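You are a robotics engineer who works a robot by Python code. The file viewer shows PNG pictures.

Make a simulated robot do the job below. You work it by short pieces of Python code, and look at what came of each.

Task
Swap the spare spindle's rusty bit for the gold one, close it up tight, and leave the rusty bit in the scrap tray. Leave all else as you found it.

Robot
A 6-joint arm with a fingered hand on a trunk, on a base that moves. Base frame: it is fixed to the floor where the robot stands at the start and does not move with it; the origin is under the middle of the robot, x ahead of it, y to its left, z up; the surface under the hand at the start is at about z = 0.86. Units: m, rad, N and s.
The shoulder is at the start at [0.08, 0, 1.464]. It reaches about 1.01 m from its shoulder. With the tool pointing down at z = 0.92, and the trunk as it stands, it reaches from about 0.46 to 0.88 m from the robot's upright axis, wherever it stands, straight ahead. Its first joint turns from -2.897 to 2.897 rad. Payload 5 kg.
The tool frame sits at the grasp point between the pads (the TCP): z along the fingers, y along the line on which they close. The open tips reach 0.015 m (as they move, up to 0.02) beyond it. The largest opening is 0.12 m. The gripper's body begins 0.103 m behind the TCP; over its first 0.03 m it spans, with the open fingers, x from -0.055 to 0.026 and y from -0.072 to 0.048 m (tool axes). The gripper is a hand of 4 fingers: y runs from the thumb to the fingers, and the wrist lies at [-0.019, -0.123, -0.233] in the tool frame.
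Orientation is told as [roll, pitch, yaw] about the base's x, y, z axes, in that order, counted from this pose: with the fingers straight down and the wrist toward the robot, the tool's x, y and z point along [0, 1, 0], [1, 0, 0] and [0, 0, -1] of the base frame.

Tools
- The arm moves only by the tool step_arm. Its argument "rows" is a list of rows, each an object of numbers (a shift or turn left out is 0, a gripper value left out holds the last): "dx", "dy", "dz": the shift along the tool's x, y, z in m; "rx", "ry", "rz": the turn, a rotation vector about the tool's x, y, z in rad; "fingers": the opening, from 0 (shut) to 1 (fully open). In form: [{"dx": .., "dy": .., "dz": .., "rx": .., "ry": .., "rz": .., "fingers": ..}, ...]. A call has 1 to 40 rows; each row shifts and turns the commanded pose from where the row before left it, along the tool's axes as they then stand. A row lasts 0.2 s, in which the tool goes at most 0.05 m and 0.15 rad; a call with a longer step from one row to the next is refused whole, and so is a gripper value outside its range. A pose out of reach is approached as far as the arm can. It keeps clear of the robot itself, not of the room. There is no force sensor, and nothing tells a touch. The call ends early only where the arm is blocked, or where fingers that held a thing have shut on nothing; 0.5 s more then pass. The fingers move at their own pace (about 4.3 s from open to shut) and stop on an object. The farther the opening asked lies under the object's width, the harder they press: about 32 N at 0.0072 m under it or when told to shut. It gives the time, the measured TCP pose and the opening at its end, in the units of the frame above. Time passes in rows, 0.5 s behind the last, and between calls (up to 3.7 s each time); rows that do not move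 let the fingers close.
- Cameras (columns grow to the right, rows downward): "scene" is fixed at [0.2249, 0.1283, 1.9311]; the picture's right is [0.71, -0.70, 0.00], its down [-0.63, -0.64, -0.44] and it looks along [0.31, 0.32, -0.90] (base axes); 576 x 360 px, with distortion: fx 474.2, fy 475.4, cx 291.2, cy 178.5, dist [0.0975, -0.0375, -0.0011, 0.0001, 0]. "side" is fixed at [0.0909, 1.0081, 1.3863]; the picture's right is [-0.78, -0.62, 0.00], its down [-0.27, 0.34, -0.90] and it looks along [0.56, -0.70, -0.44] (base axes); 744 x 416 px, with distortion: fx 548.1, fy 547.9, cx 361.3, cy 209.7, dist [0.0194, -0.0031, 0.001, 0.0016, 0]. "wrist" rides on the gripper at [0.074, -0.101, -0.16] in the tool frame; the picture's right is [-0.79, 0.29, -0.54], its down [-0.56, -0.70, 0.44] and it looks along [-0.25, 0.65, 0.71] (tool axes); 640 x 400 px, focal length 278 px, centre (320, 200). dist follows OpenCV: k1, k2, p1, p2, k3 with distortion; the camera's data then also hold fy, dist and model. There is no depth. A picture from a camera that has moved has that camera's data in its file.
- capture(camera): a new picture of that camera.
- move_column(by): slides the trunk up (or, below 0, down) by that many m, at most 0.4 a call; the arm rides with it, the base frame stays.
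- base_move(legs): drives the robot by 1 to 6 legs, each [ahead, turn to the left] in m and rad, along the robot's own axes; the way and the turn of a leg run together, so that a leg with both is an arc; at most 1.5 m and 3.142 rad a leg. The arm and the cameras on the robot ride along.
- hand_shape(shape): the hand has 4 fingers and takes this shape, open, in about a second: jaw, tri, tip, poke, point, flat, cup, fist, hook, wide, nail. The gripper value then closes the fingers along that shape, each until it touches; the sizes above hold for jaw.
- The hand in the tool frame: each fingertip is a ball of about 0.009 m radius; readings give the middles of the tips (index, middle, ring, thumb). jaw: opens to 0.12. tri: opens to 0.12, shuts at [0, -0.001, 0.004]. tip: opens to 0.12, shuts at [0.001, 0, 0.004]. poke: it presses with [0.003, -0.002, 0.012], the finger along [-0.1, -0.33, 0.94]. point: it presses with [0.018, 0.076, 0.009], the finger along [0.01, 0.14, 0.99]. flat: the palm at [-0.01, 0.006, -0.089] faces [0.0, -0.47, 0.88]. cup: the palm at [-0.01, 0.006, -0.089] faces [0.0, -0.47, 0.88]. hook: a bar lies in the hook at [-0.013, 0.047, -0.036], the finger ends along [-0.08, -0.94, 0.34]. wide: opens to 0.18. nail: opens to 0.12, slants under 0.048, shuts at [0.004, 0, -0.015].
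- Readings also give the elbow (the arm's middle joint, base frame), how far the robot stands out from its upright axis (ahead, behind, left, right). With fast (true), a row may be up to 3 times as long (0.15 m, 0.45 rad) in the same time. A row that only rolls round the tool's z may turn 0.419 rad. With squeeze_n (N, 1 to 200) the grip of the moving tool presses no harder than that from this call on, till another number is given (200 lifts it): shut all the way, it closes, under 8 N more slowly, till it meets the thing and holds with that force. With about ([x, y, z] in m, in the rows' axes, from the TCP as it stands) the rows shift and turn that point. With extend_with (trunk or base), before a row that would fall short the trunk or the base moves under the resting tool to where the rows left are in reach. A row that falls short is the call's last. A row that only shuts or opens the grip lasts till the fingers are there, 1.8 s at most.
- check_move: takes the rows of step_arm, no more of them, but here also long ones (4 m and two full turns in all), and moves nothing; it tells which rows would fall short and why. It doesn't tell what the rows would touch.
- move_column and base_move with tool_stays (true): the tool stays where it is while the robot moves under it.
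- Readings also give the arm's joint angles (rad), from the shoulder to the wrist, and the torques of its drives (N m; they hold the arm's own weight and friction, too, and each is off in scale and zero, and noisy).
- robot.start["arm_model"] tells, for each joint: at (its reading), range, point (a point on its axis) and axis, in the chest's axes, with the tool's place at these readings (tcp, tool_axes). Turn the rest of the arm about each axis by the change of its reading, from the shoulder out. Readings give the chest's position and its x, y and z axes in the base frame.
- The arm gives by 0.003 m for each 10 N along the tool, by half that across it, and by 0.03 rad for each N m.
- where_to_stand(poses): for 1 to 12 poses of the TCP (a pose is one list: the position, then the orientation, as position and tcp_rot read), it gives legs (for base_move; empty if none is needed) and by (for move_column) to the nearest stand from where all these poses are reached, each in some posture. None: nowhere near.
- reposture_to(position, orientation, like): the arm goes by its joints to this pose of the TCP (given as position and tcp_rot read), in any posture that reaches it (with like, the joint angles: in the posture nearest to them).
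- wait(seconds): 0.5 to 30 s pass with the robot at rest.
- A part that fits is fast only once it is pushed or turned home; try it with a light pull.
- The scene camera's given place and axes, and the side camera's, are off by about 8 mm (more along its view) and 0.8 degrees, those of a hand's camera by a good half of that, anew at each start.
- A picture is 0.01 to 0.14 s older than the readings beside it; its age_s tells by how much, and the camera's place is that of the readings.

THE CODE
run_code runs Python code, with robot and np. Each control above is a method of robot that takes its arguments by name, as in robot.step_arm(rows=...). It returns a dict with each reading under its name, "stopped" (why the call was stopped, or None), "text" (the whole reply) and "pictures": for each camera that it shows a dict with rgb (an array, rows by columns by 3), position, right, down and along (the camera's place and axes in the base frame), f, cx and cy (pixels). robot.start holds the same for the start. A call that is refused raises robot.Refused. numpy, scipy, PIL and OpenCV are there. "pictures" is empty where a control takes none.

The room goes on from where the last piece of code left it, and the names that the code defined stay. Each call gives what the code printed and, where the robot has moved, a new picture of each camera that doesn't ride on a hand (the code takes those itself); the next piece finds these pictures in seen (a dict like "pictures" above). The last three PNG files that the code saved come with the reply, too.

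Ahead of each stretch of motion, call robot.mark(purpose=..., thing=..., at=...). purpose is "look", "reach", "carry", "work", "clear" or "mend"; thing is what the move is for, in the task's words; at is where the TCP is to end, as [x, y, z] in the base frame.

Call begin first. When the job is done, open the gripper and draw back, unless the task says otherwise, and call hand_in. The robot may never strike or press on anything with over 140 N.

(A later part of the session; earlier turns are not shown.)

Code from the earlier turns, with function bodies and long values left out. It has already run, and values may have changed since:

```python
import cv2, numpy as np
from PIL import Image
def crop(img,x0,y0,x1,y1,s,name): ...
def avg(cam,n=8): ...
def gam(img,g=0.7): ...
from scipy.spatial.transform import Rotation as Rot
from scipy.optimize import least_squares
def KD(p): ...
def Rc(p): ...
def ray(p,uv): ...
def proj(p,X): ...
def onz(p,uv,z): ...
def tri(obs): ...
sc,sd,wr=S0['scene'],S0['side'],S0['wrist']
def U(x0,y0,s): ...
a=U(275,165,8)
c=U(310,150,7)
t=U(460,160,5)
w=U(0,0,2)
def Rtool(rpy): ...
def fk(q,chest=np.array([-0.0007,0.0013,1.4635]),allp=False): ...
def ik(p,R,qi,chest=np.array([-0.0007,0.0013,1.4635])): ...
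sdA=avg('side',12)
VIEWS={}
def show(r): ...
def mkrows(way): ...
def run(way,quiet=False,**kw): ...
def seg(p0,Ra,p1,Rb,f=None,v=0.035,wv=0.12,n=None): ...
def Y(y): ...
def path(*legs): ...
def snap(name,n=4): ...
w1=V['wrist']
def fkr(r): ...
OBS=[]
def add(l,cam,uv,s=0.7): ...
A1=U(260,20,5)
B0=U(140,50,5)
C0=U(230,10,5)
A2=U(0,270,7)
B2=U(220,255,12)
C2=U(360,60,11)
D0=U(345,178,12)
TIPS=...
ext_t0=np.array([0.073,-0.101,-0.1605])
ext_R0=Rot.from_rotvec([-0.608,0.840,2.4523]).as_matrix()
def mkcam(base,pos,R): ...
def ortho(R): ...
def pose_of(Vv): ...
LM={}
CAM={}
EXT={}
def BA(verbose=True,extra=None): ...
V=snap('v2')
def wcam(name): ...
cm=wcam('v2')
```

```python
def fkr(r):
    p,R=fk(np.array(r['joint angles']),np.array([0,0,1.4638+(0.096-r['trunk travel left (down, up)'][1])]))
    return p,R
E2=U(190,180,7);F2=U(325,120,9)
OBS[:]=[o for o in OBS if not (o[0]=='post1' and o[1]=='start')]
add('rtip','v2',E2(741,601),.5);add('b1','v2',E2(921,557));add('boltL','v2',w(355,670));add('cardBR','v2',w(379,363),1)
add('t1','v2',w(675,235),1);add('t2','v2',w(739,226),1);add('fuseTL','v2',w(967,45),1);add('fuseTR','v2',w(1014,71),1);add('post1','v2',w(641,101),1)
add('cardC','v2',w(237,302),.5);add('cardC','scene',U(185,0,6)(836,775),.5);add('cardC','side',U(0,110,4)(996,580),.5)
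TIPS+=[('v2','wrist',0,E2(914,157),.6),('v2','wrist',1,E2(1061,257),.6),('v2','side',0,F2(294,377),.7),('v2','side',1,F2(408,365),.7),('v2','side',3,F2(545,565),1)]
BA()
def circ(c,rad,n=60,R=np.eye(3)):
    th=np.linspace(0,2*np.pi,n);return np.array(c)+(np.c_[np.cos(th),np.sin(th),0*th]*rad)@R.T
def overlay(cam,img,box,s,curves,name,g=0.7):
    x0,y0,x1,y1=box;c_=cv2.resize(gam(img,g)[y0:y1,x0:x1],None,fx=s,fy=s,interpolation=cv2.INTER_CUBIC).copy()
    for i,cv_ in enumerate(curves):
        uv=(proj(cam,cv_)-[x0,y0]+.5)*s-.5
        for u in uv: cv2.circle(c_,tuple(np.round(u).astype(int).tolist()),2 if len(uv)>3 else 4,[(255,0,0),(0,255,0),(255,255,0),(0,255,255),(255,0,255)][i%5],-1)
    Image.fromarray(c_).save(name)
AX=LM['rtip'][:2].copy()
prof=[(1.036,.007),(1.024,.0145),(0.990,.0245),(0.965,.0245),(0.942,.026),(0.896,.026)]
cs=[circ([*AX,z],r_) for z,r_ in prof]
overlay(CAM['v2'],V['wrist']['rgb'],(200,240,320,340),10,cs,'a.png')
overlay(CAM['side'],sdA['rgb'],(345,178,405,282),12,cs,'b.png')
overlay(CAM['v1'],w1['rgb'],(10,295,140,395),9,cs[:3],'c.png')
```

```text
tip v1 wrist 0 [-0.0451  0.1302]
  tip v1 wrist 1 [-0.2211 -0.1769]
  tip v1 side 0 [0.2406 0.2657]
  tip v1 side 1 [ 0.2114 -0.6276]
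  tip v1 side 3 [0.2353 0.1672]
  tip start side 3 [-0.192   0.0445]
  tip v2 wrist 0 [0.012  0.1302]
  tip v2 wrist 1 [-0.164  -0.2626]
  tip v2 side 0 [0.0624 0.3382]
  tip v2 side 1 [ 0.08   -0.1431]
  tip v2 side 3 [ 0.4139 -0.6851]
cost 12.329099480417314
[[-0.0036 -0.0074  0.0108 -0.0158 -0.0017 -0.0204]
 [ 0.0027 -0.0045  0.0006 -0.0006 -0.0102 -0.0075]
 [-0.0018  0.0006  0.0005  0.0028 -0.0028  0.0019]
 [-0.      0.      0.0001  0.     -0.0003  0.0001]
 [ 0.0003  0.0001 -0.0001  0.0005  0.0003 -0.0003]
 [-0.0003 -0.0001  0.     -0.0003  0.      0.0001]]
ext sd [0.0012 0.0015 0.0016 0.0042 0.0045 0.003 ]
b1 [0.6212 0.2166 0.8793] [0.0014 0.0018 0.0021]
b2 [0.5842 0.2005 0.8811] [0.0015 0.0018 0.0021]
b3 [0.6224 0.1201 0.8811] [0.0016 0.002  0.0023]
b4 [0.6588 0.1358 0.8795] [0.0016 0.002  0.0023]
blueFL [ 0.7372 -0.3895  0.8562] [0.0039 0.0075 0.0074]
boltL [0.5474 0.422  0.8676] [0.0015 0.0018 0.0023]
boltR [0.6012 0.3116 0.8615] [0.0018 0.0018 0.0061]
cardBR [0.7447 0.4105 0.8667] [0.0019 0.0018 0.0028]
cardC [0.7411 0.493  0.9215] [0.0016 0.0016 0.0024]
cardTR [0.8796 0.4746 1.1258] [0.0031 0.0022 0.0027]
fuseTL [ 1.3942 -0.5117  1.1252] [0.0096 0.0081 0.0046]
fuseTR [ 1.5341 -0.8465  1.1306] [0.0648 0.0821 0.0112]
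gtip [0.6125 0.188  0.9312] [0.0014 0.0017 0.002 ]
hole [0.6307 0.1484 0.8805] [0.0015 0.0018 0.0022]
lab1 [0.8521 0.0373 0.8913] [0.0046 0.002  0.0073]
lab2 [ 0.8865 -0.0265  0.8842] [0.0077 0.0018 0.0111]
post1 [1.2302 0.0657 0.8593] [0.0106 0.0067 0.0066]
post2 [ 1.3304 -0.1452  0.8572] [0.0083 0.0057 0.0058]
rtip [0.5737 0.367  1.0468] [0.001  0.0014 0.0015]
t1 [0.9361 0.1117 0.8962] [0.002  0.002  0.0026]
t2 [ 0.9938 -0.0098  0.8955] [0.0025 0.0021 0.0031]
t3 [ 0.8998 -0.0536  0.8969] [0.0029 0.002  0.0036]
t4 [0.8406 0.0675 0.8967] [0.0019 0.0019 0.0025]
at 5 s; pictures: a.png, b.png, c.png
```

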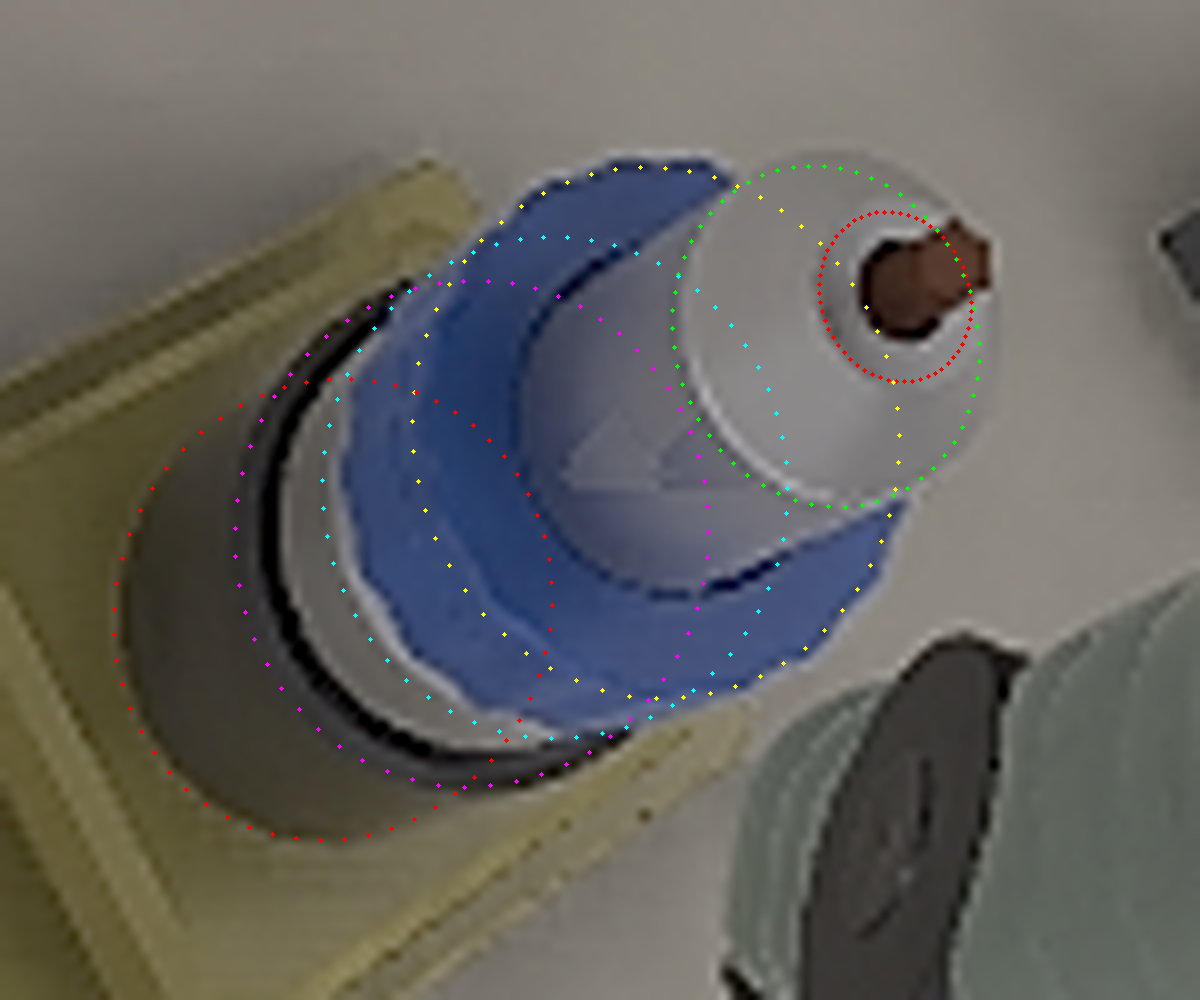

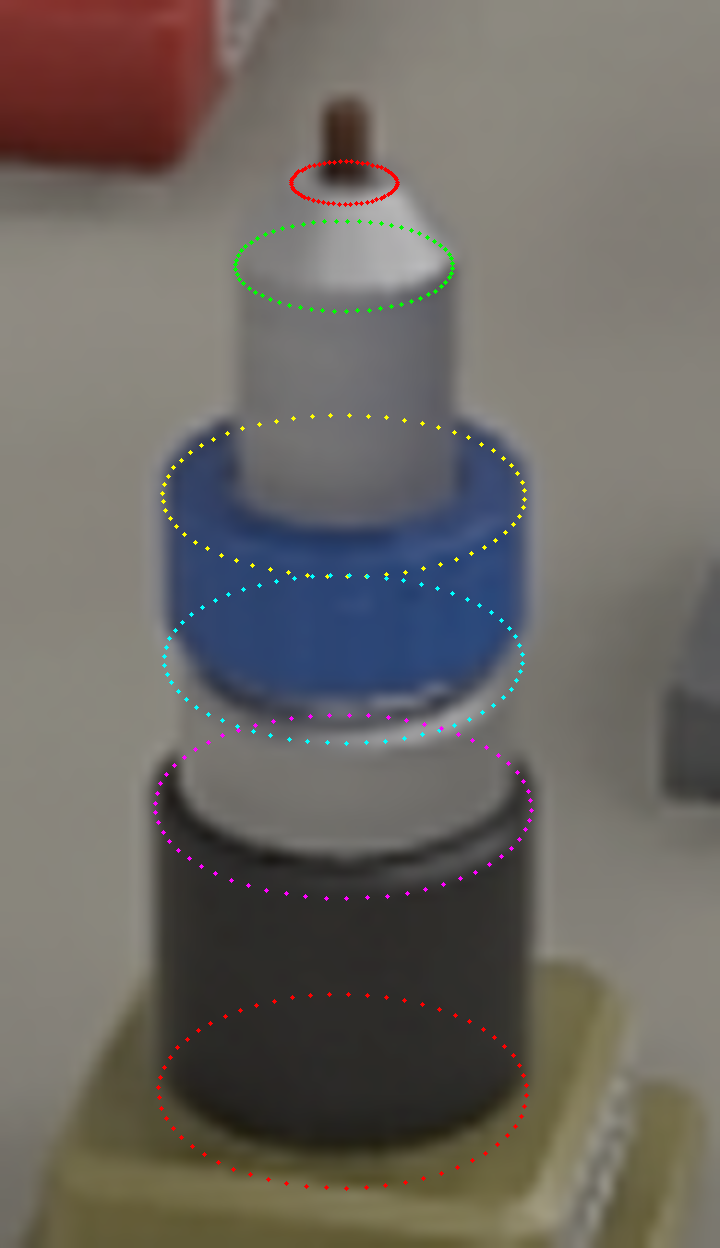

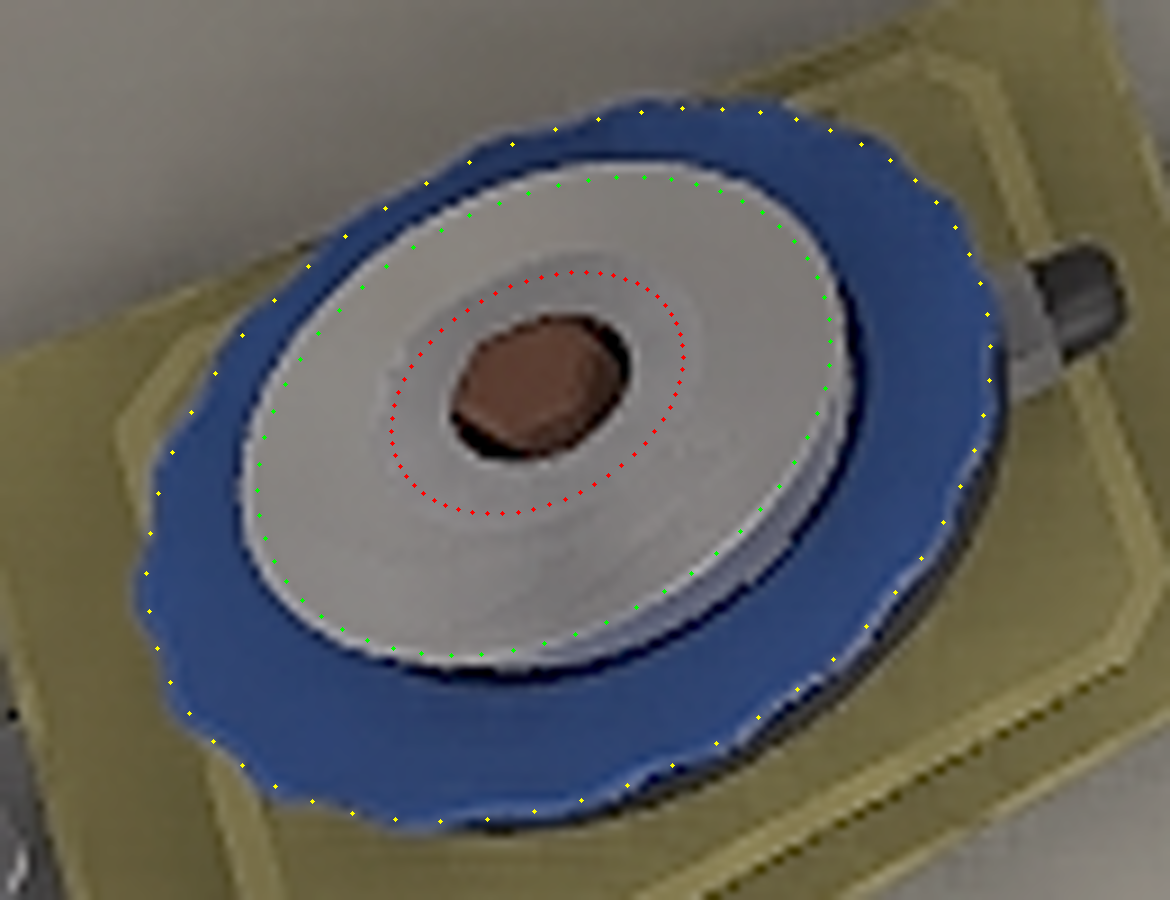

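```python
AX=np.array([0.5735,0.3670])
def at(z,yaw,off=(0,0.001),ax=None):
    ax=AX if ax is None else ax
    return np.r_[ax,z]-Y(yaw)@np.array([off[0],off[1],0])
robot.mark(purpose='reach',thing="spindle's blue nut",at=at(0.9865,-0.8).round(4).tolist())
r=run(path(dict(p=at(1.0,-0.8),yaw=-0.8,f=0.54,v=0.02),dict(p=at(0.9865,-0.8),v=0.007)))
V=snap('v3')
r=run(path(dict(f=0.3,n=2)))
V2=snap('v4')
def pair(imgs,box,s,name,g=0.7):
    x0,y0,x1,y1=box
    Image.fromarray(np.hstack([cv2.resize(gam(i,g)[y0:y1,x0:x1],None,fx=s,fy=s,interpolation=cv2.INTER_CUBIC) for i in imgs])).save(name)
pair([V['wrist']['rgb'],V2['wrist']['rgb']],(245,170,385,340),6,'a.png')
pair([V['side']['rgb'],V2['side']['rgb']],(330,150,420,280),8,'b.png')
```

```text
t 6.9 stopped None pos [0.5718, 0.3682, 0.9862] rot [-0.001, 0.001, -0.796] w 0.0632
  cmd [0.5728 0.3677 0.9865] [ 0.   0.  -0.8] tips [[0.011, 0.0408, 0.005], [-0.0113, 0.0415, 0.0041], [-0.0336, -0.0075, -0.0642], [0.001, -0.0428, 0.0034]]
  q [-0.845, 0.583, 0.0, 1.318, -0.679, -1.874, 1.419] tau [0.03, 22.86, 0.36, 10.47, -1.48, 0.02, 0.1] chest [0.0007, 0.0009, 1.4643]
t 8.4 stopped None pos [0.5723, 0.3666, 0.9851] rot [-0.003, 0.001, -0.796] w 0.0404
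  cmd [0.5728 0.3677 0.9865] [ 0.   0.  -0.8] tips [[0.0125, 0.0297, 0.0043], [-0.0114, 0.0306, 0.0037], [-0.0324, -0.0064, -0.0735], [0.0009, -0.0294, 0.0033]]
  q [-0.843, 0.585, 0.0, 1.316, -0.679, -1.874, 1.421] tau [-0.56, 24.36, 0.37, 10.17, -1.3, 0.11, 0.19] chest [0.0007, 0.0006, 1.4644]
at 8 s; pictures: scene, side, a.png, b.png
```

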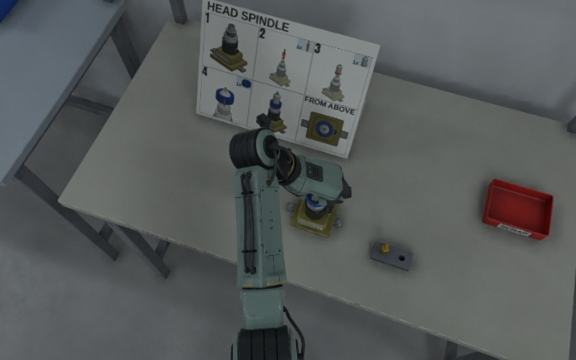

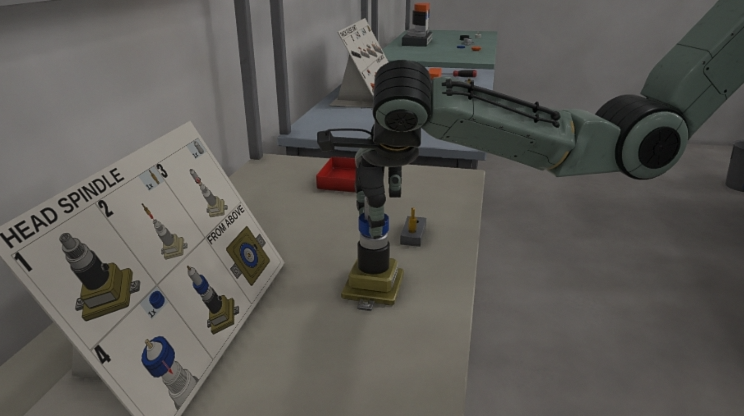

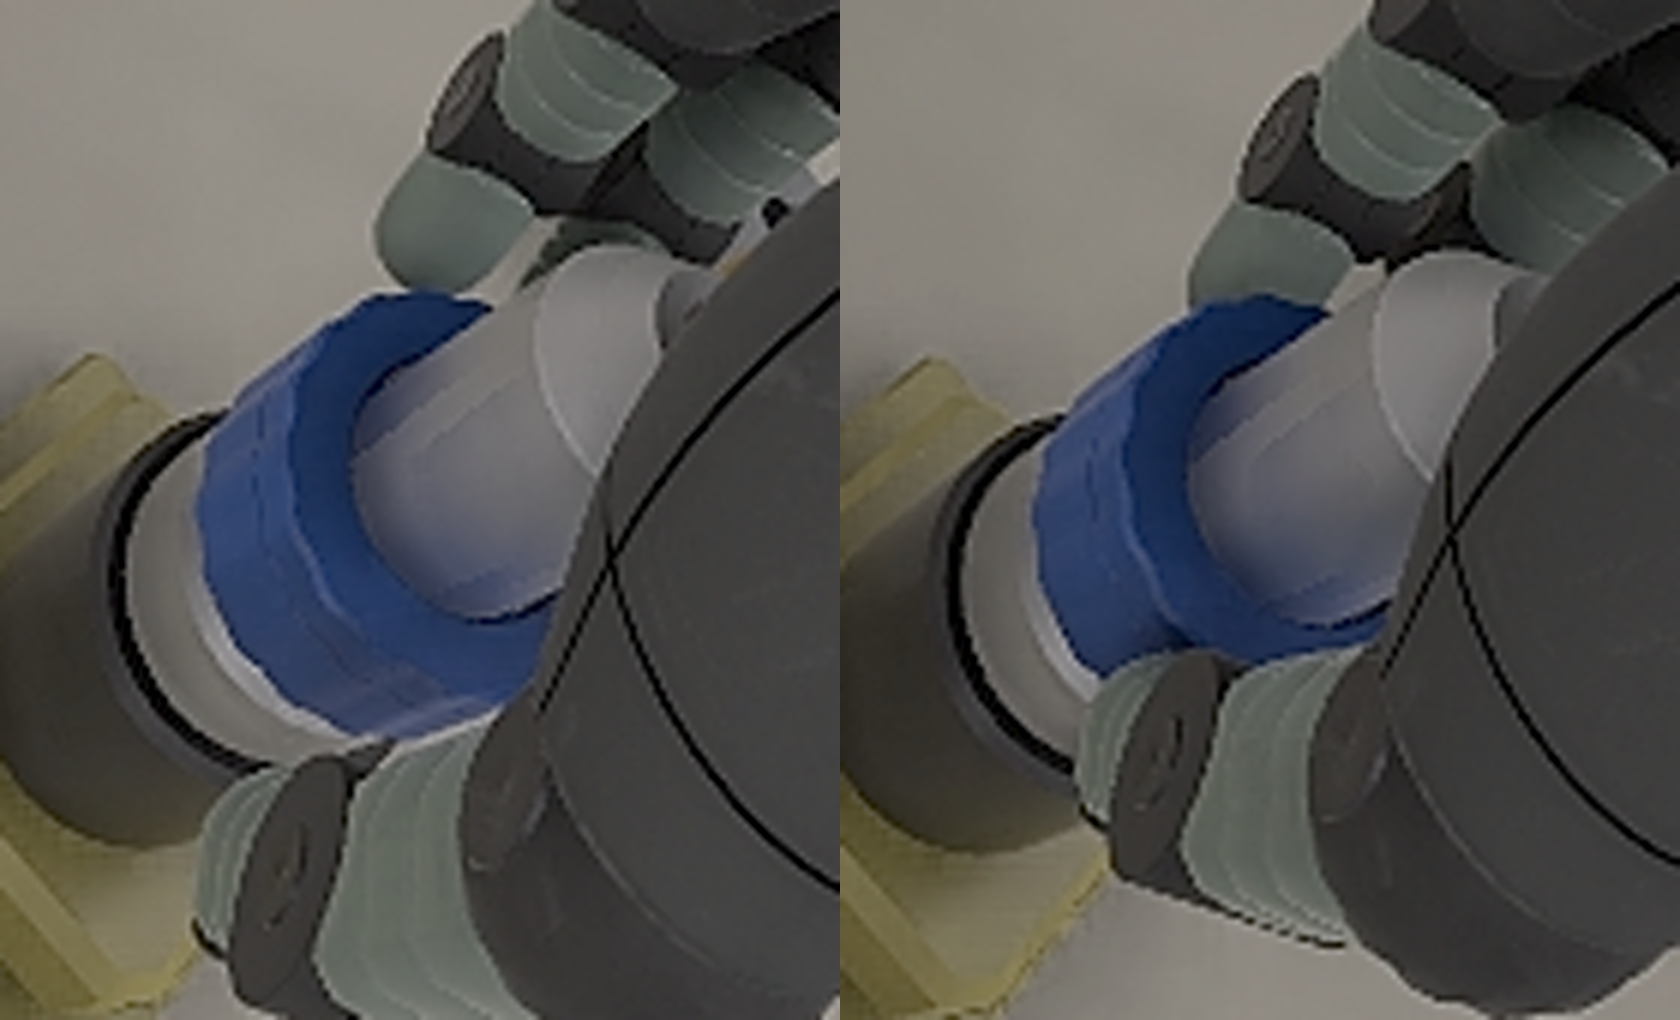

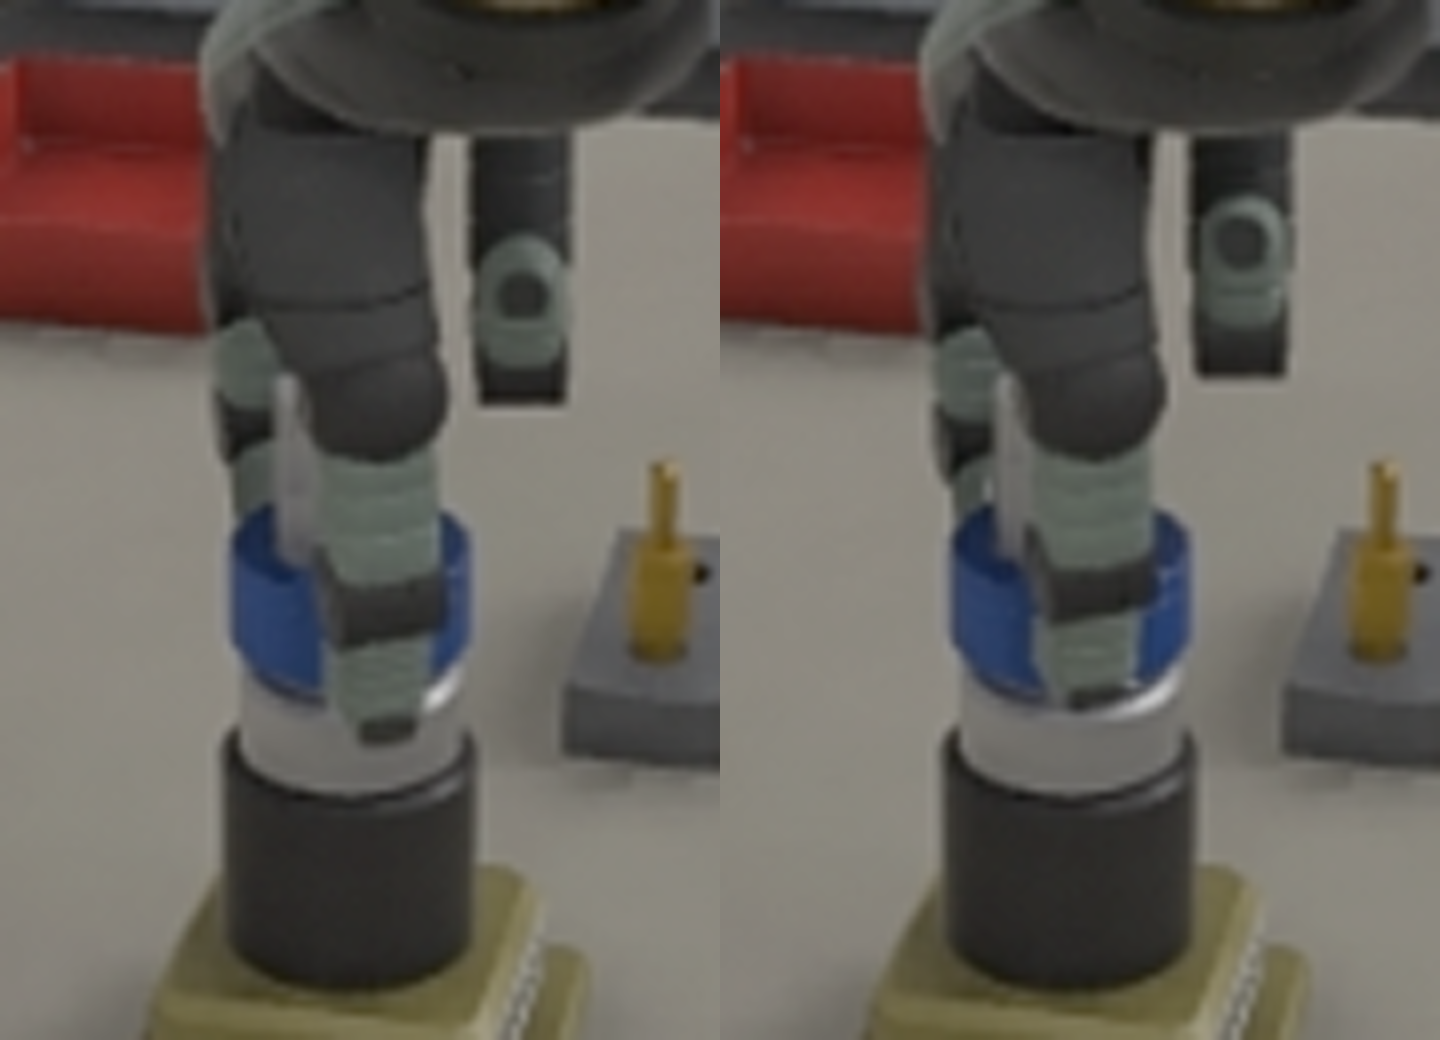

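```python
def turn(y0,y1,z0,z1,f=None,step=0.14,off=(0,0.001)):
    n=int(np.ceil(abs(y1-y0)/step-1e-9))
    return [(at(z0+(z1-z0)*k/n,y0+(y1-y0)*k/n,off),Y(y0+(y1-y0)*k/n),f) for k in range(1,n+1)]
robot.mark(purpose='work',thing="spindle's blue nut",at=at(0.9872,0.7).round(4).tolist())
r=run(turn(-0.8,-0.65,0.9865,0.9865,f=0.2,step=0.05)+turn(-0.65,0.7,0.9865,0.9872))
V=snap('v5')
print(fkr(r)[0],fkr(VIEWS['v4']['r'])[0],fkr(VIEWS['v3']['r'])[0])
pair([V2['wrist']['rgb'],V['wrist']['rgb']],(245,170,385,340),6,'a.png')
pair([sdA['rgb'],V['side']['rgb']],(330,150,420,280),8,'b.png')
```

```text
t 11.5 stopped None pos [0.5707, 0.3665, 0.986] rot [-0.002, -0.002, 0.702] w 0.0385
  cmd [0.5727 0.3664 0.9872] [0.  0.  0.7] tips [[0.0122, 0.0277, 0.0054], [-0.0112, 0.0307, 0.0035], [-0.0333, -0.0051, -0.0785], [-0.0015, -0.0306, 0.0028]]
  q [-0.586, 0.342, 0.0, 1.717, 0.068, -1.414, -0.105] tau [0.44, 23.73, 0.39, 12.63, 0.28, 2.45, 0.29] chest [0.0002, 0.0004, 1.4643]
[0.5715 0.3658 0.9858] [0.5727 0.3674 0.9863] [0.5715 0.3678 0.9858]
at 12 s; pictures: scene, side, a.png, b.png
```

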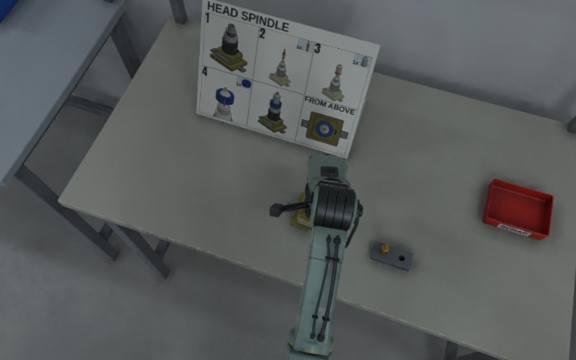

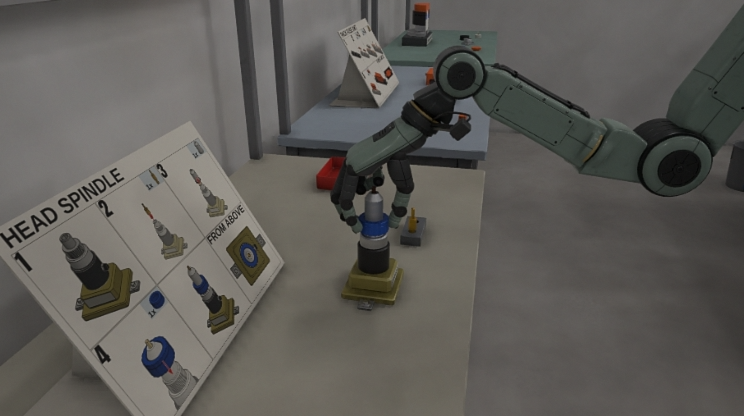

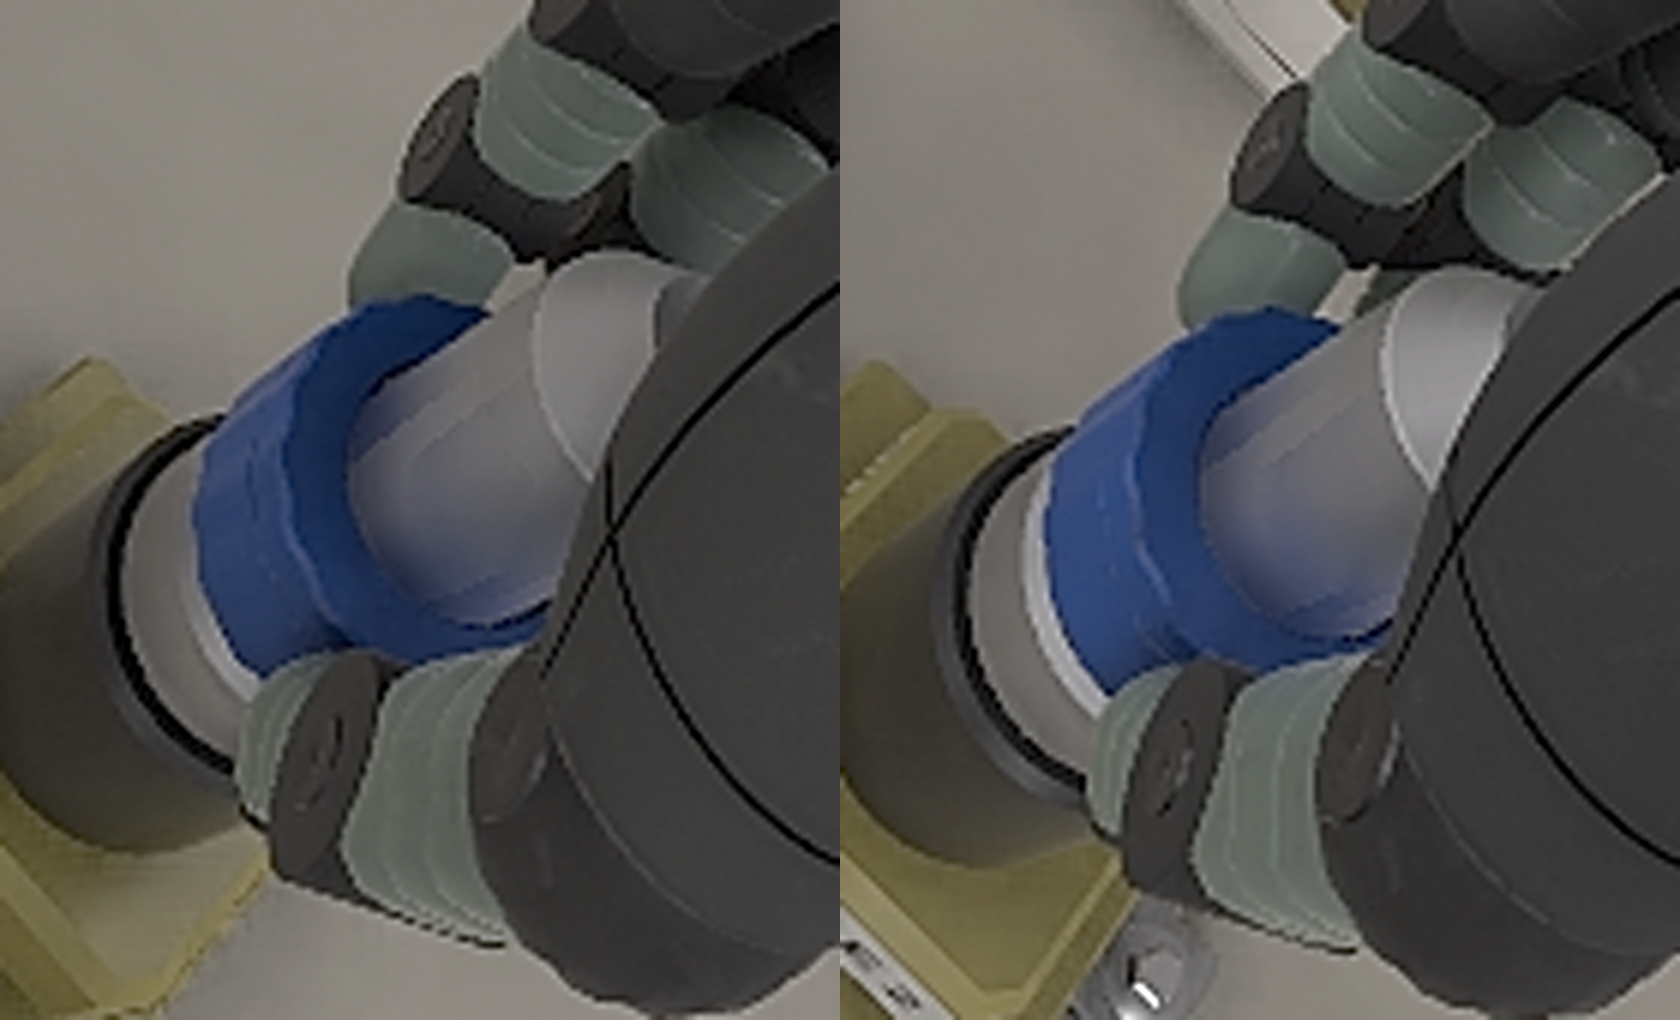

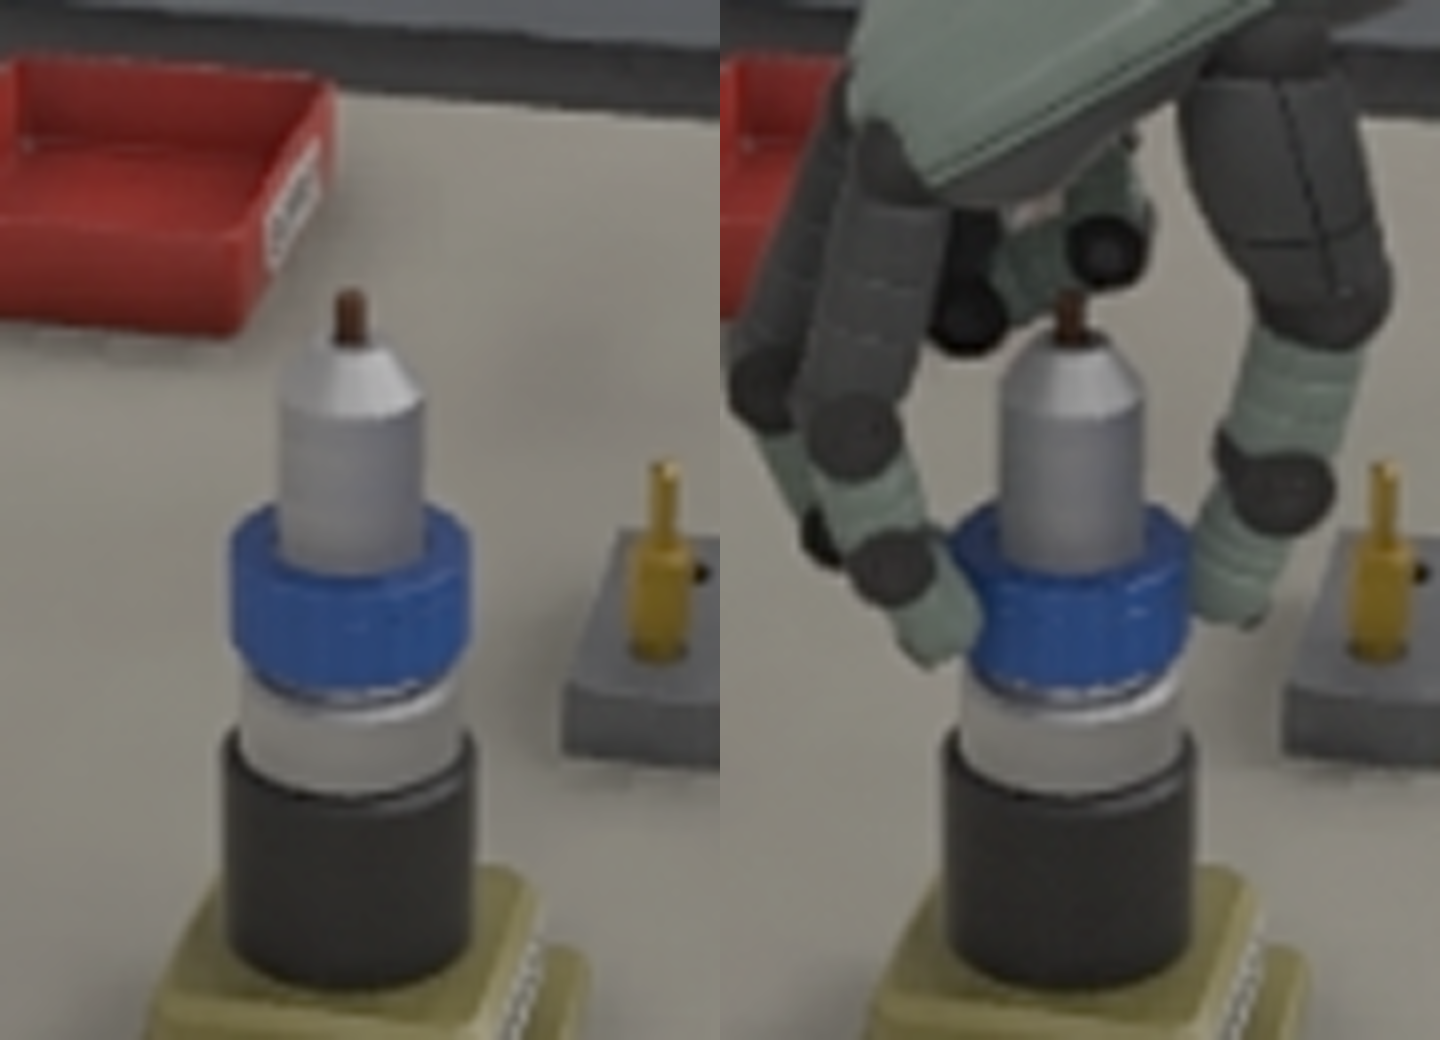

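```python
from scipy.ndimage import map_coordinates, gaussian_filter
def nut_edges(img,cols=(371,377)):
    im=img[195:250,cols[0]:cols[1]].astype(float).mean(1); return im
p0=nut_edges(sdA['rgb']);p1=nut_edges(avg('side',12)['rgb'])
for i in list(range(22,30))+list(range(36,46)): print(195+i,p0[i].round(0),p1[i].round(0))
def edgepts(cam,img,c,rad,ths,sign,span=0.003,ch=None):
    g=img.astype(float).mean(2) if ch is None else ch(img.astype(float))
    out=[];rs=np.linspace(-span,span,61)
    for th in ths:
        X=np.array(c)+np.outer(rad+rs,[np.cos(th),np.sin(th),0]);uv=proj(cam,X)
        v=map_coordinates(g,[uv[:,1],uv[:,0]],order=3);d=gaussian_filter(np.gradient(v),3)*sign
        k=np.argmax(d)
        if 2<k<58: out.append(uv[k])
    return np.array(out)
def fitcirc(cam,uvs,z,rad=None):
    Pp=np.array([onz(cam,u,z)[:2] for u in uvs])
    if rad is None:
        s=least_squares(lambda x:np.linalg.norm(Pp-x[:2],axis=1)-x[2],[*AX,0.02] if np.linalg.norm(Pp.mean(0)-AX)<.05 else [*Pp.mean(0),0.01],loss='soft_l1',f_scale=2e-4)
    else: s=least_squares(lambda x:np.linalg.norm(Pp-x[:2],axis=1)-rad,AX if np.linalg.norm(Pp.mean(0)-AX)<.05 else Pp.mean(0),loss='soft_l1',f_scale=2e-4)
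    return s.x,np.std(s.fun)
EDG={}
def collar(v):
    cm=wcam(v);d=cm['position'][:2]-AX;a0=np.arctan2(d[1],d[0])
    e=edgepts(cm,VIEWS[v]['wrist']['rgb'],[*AX,0.946],0.0228,a0+np.linspace(-1.0,0.7,25),-1);EDG[v]=e
    print(v,pose_of(VIEWS[v])[0],len(e),fitcirc(cm,e,0.946),fitcirc(cm,e,0.946,0.0228))
for v in ['v2','v3','v4','v5']: collar(v)
```

```text
217 [73. 73. 75.] [66. 66. 68.]
218 [69. 69. 72.] [62. 62. 65.]
219 [64. 64. 68.] [58. 59. 63.]
220 [61. 62. 70.] [55. 57. 66.]
221 [54. 58. 74.] [41. 47. 65.]
222 [22. 32. 61.] [17. 28. 57.]
223 [18. 34. 71.] [16. 31. 68.]
224 [25. 42. 84.] [24. 41. 83.]
231 [21. 40. 84.] [20. 40. 84.]
232 [21. 40. 84.] [20. 40. 85.]
233 [22. 40. 84.] [21. 40. 84.]
234 [22. 40. 80.] [22. 38. 79.]
235 [27. 40. 72.] [29. 41. 71.]
236 [56. 62. 82.] [70. 74. 91.]
237 [63. 65. 73.] [66. 67. 74.]
238 [58. 59. 63.] [60. 60. 64.]
239 [100. 100. 102.] [104. 104. 106.]
240 [92. 91. 90.] [92. 91. 91.]
v2 [0.5726 0.367  1.0781] 25 (array([0.5741, 0.3668, 0.0232]), np.float64(8.840455676213243e-05)) (array([0.574 , 0.3672]), np.float64(0.00010087477095431745))
v3 [0.572  0.3679 0.9862] 25 (array([0.574 , 0.3662, 0.0233]), np.float64(7.891223903672999e-05)) (array([0.574 , 0.3667]), np.float64(9.706174020525855e-05))
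v4 [0.5726 0.3672 0.986 ] 25 (array([0.574 , 0.3664, 0.0231]), np.float64(0.00012716446655201531)) (array([0.574 , 0.3668]), np.float64(0.00013374264098976401))
v5 [0.5716 0.3662 0.9863] 25 (array([0.5731, 0.3655, 0.0231]), np.float64(0.0001140282521812324)) (array([0.5727, 0.3656]), np.float64(0.0001225955616070083))
at 12 s; pictures: none, as the robot has not moved
```

```python
AX=np.array([0.5728,0.3663])
robot.mark(purpose='work',thing="spindle's blue nut",at=at(0.9888,2.3).round(4).tolist())
r=run(turn(0.7,2.3,0.9872,0.9888))
V=snap('v6',8)
print(fkr(r)[0]);collar('v6')
pair([V2['wrist']['rgb'],V['wrist']['rgb']],(245,170,385,340),6,'a.png')
pair([sdA['rgb'],V['side']['rgb']],(330,150,420,280),8,'b.png')
crop(gam(V['wrist']['rgb']),0,0,640,400,2,'c.png')
```

```text
t 14.4 stopped None pos [0.5748, 0.3646, 0.987] rot [-0.005, 0.001, 2.304] w 0.0384
  cmd [0.5735 0.3656 0.9888] [0.  0.  2.3] tips [[0.0117, 0.0286, 0.0049], [-0.0111, 0.0298, 0.0045], [-0.0333, -0.0051, -0.0785], [0.0031, -0.0302, 0.0028]]
  q [-0.45, 0.778, 0.0, 0.96, 0.651, -1.871, -1.698] tau [-2.67, 29.49, 0.47, 11.06, 2.78, 0.42, 0.01] chest [0.0012, -0.0002, 1.4644]
[0.5736 0.3639 0.9864]
v6 [0.5739 0.3647 0.9874] 24 (array([0.5734, 0.3652, 0.0234]), np.float64(0.00011298466655631664)) (array([0.5733, 0.3645]), np.float64(0.00013517472038106318))
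at 14 s; pictures: scene, side, a.png, b.png, c.png
```

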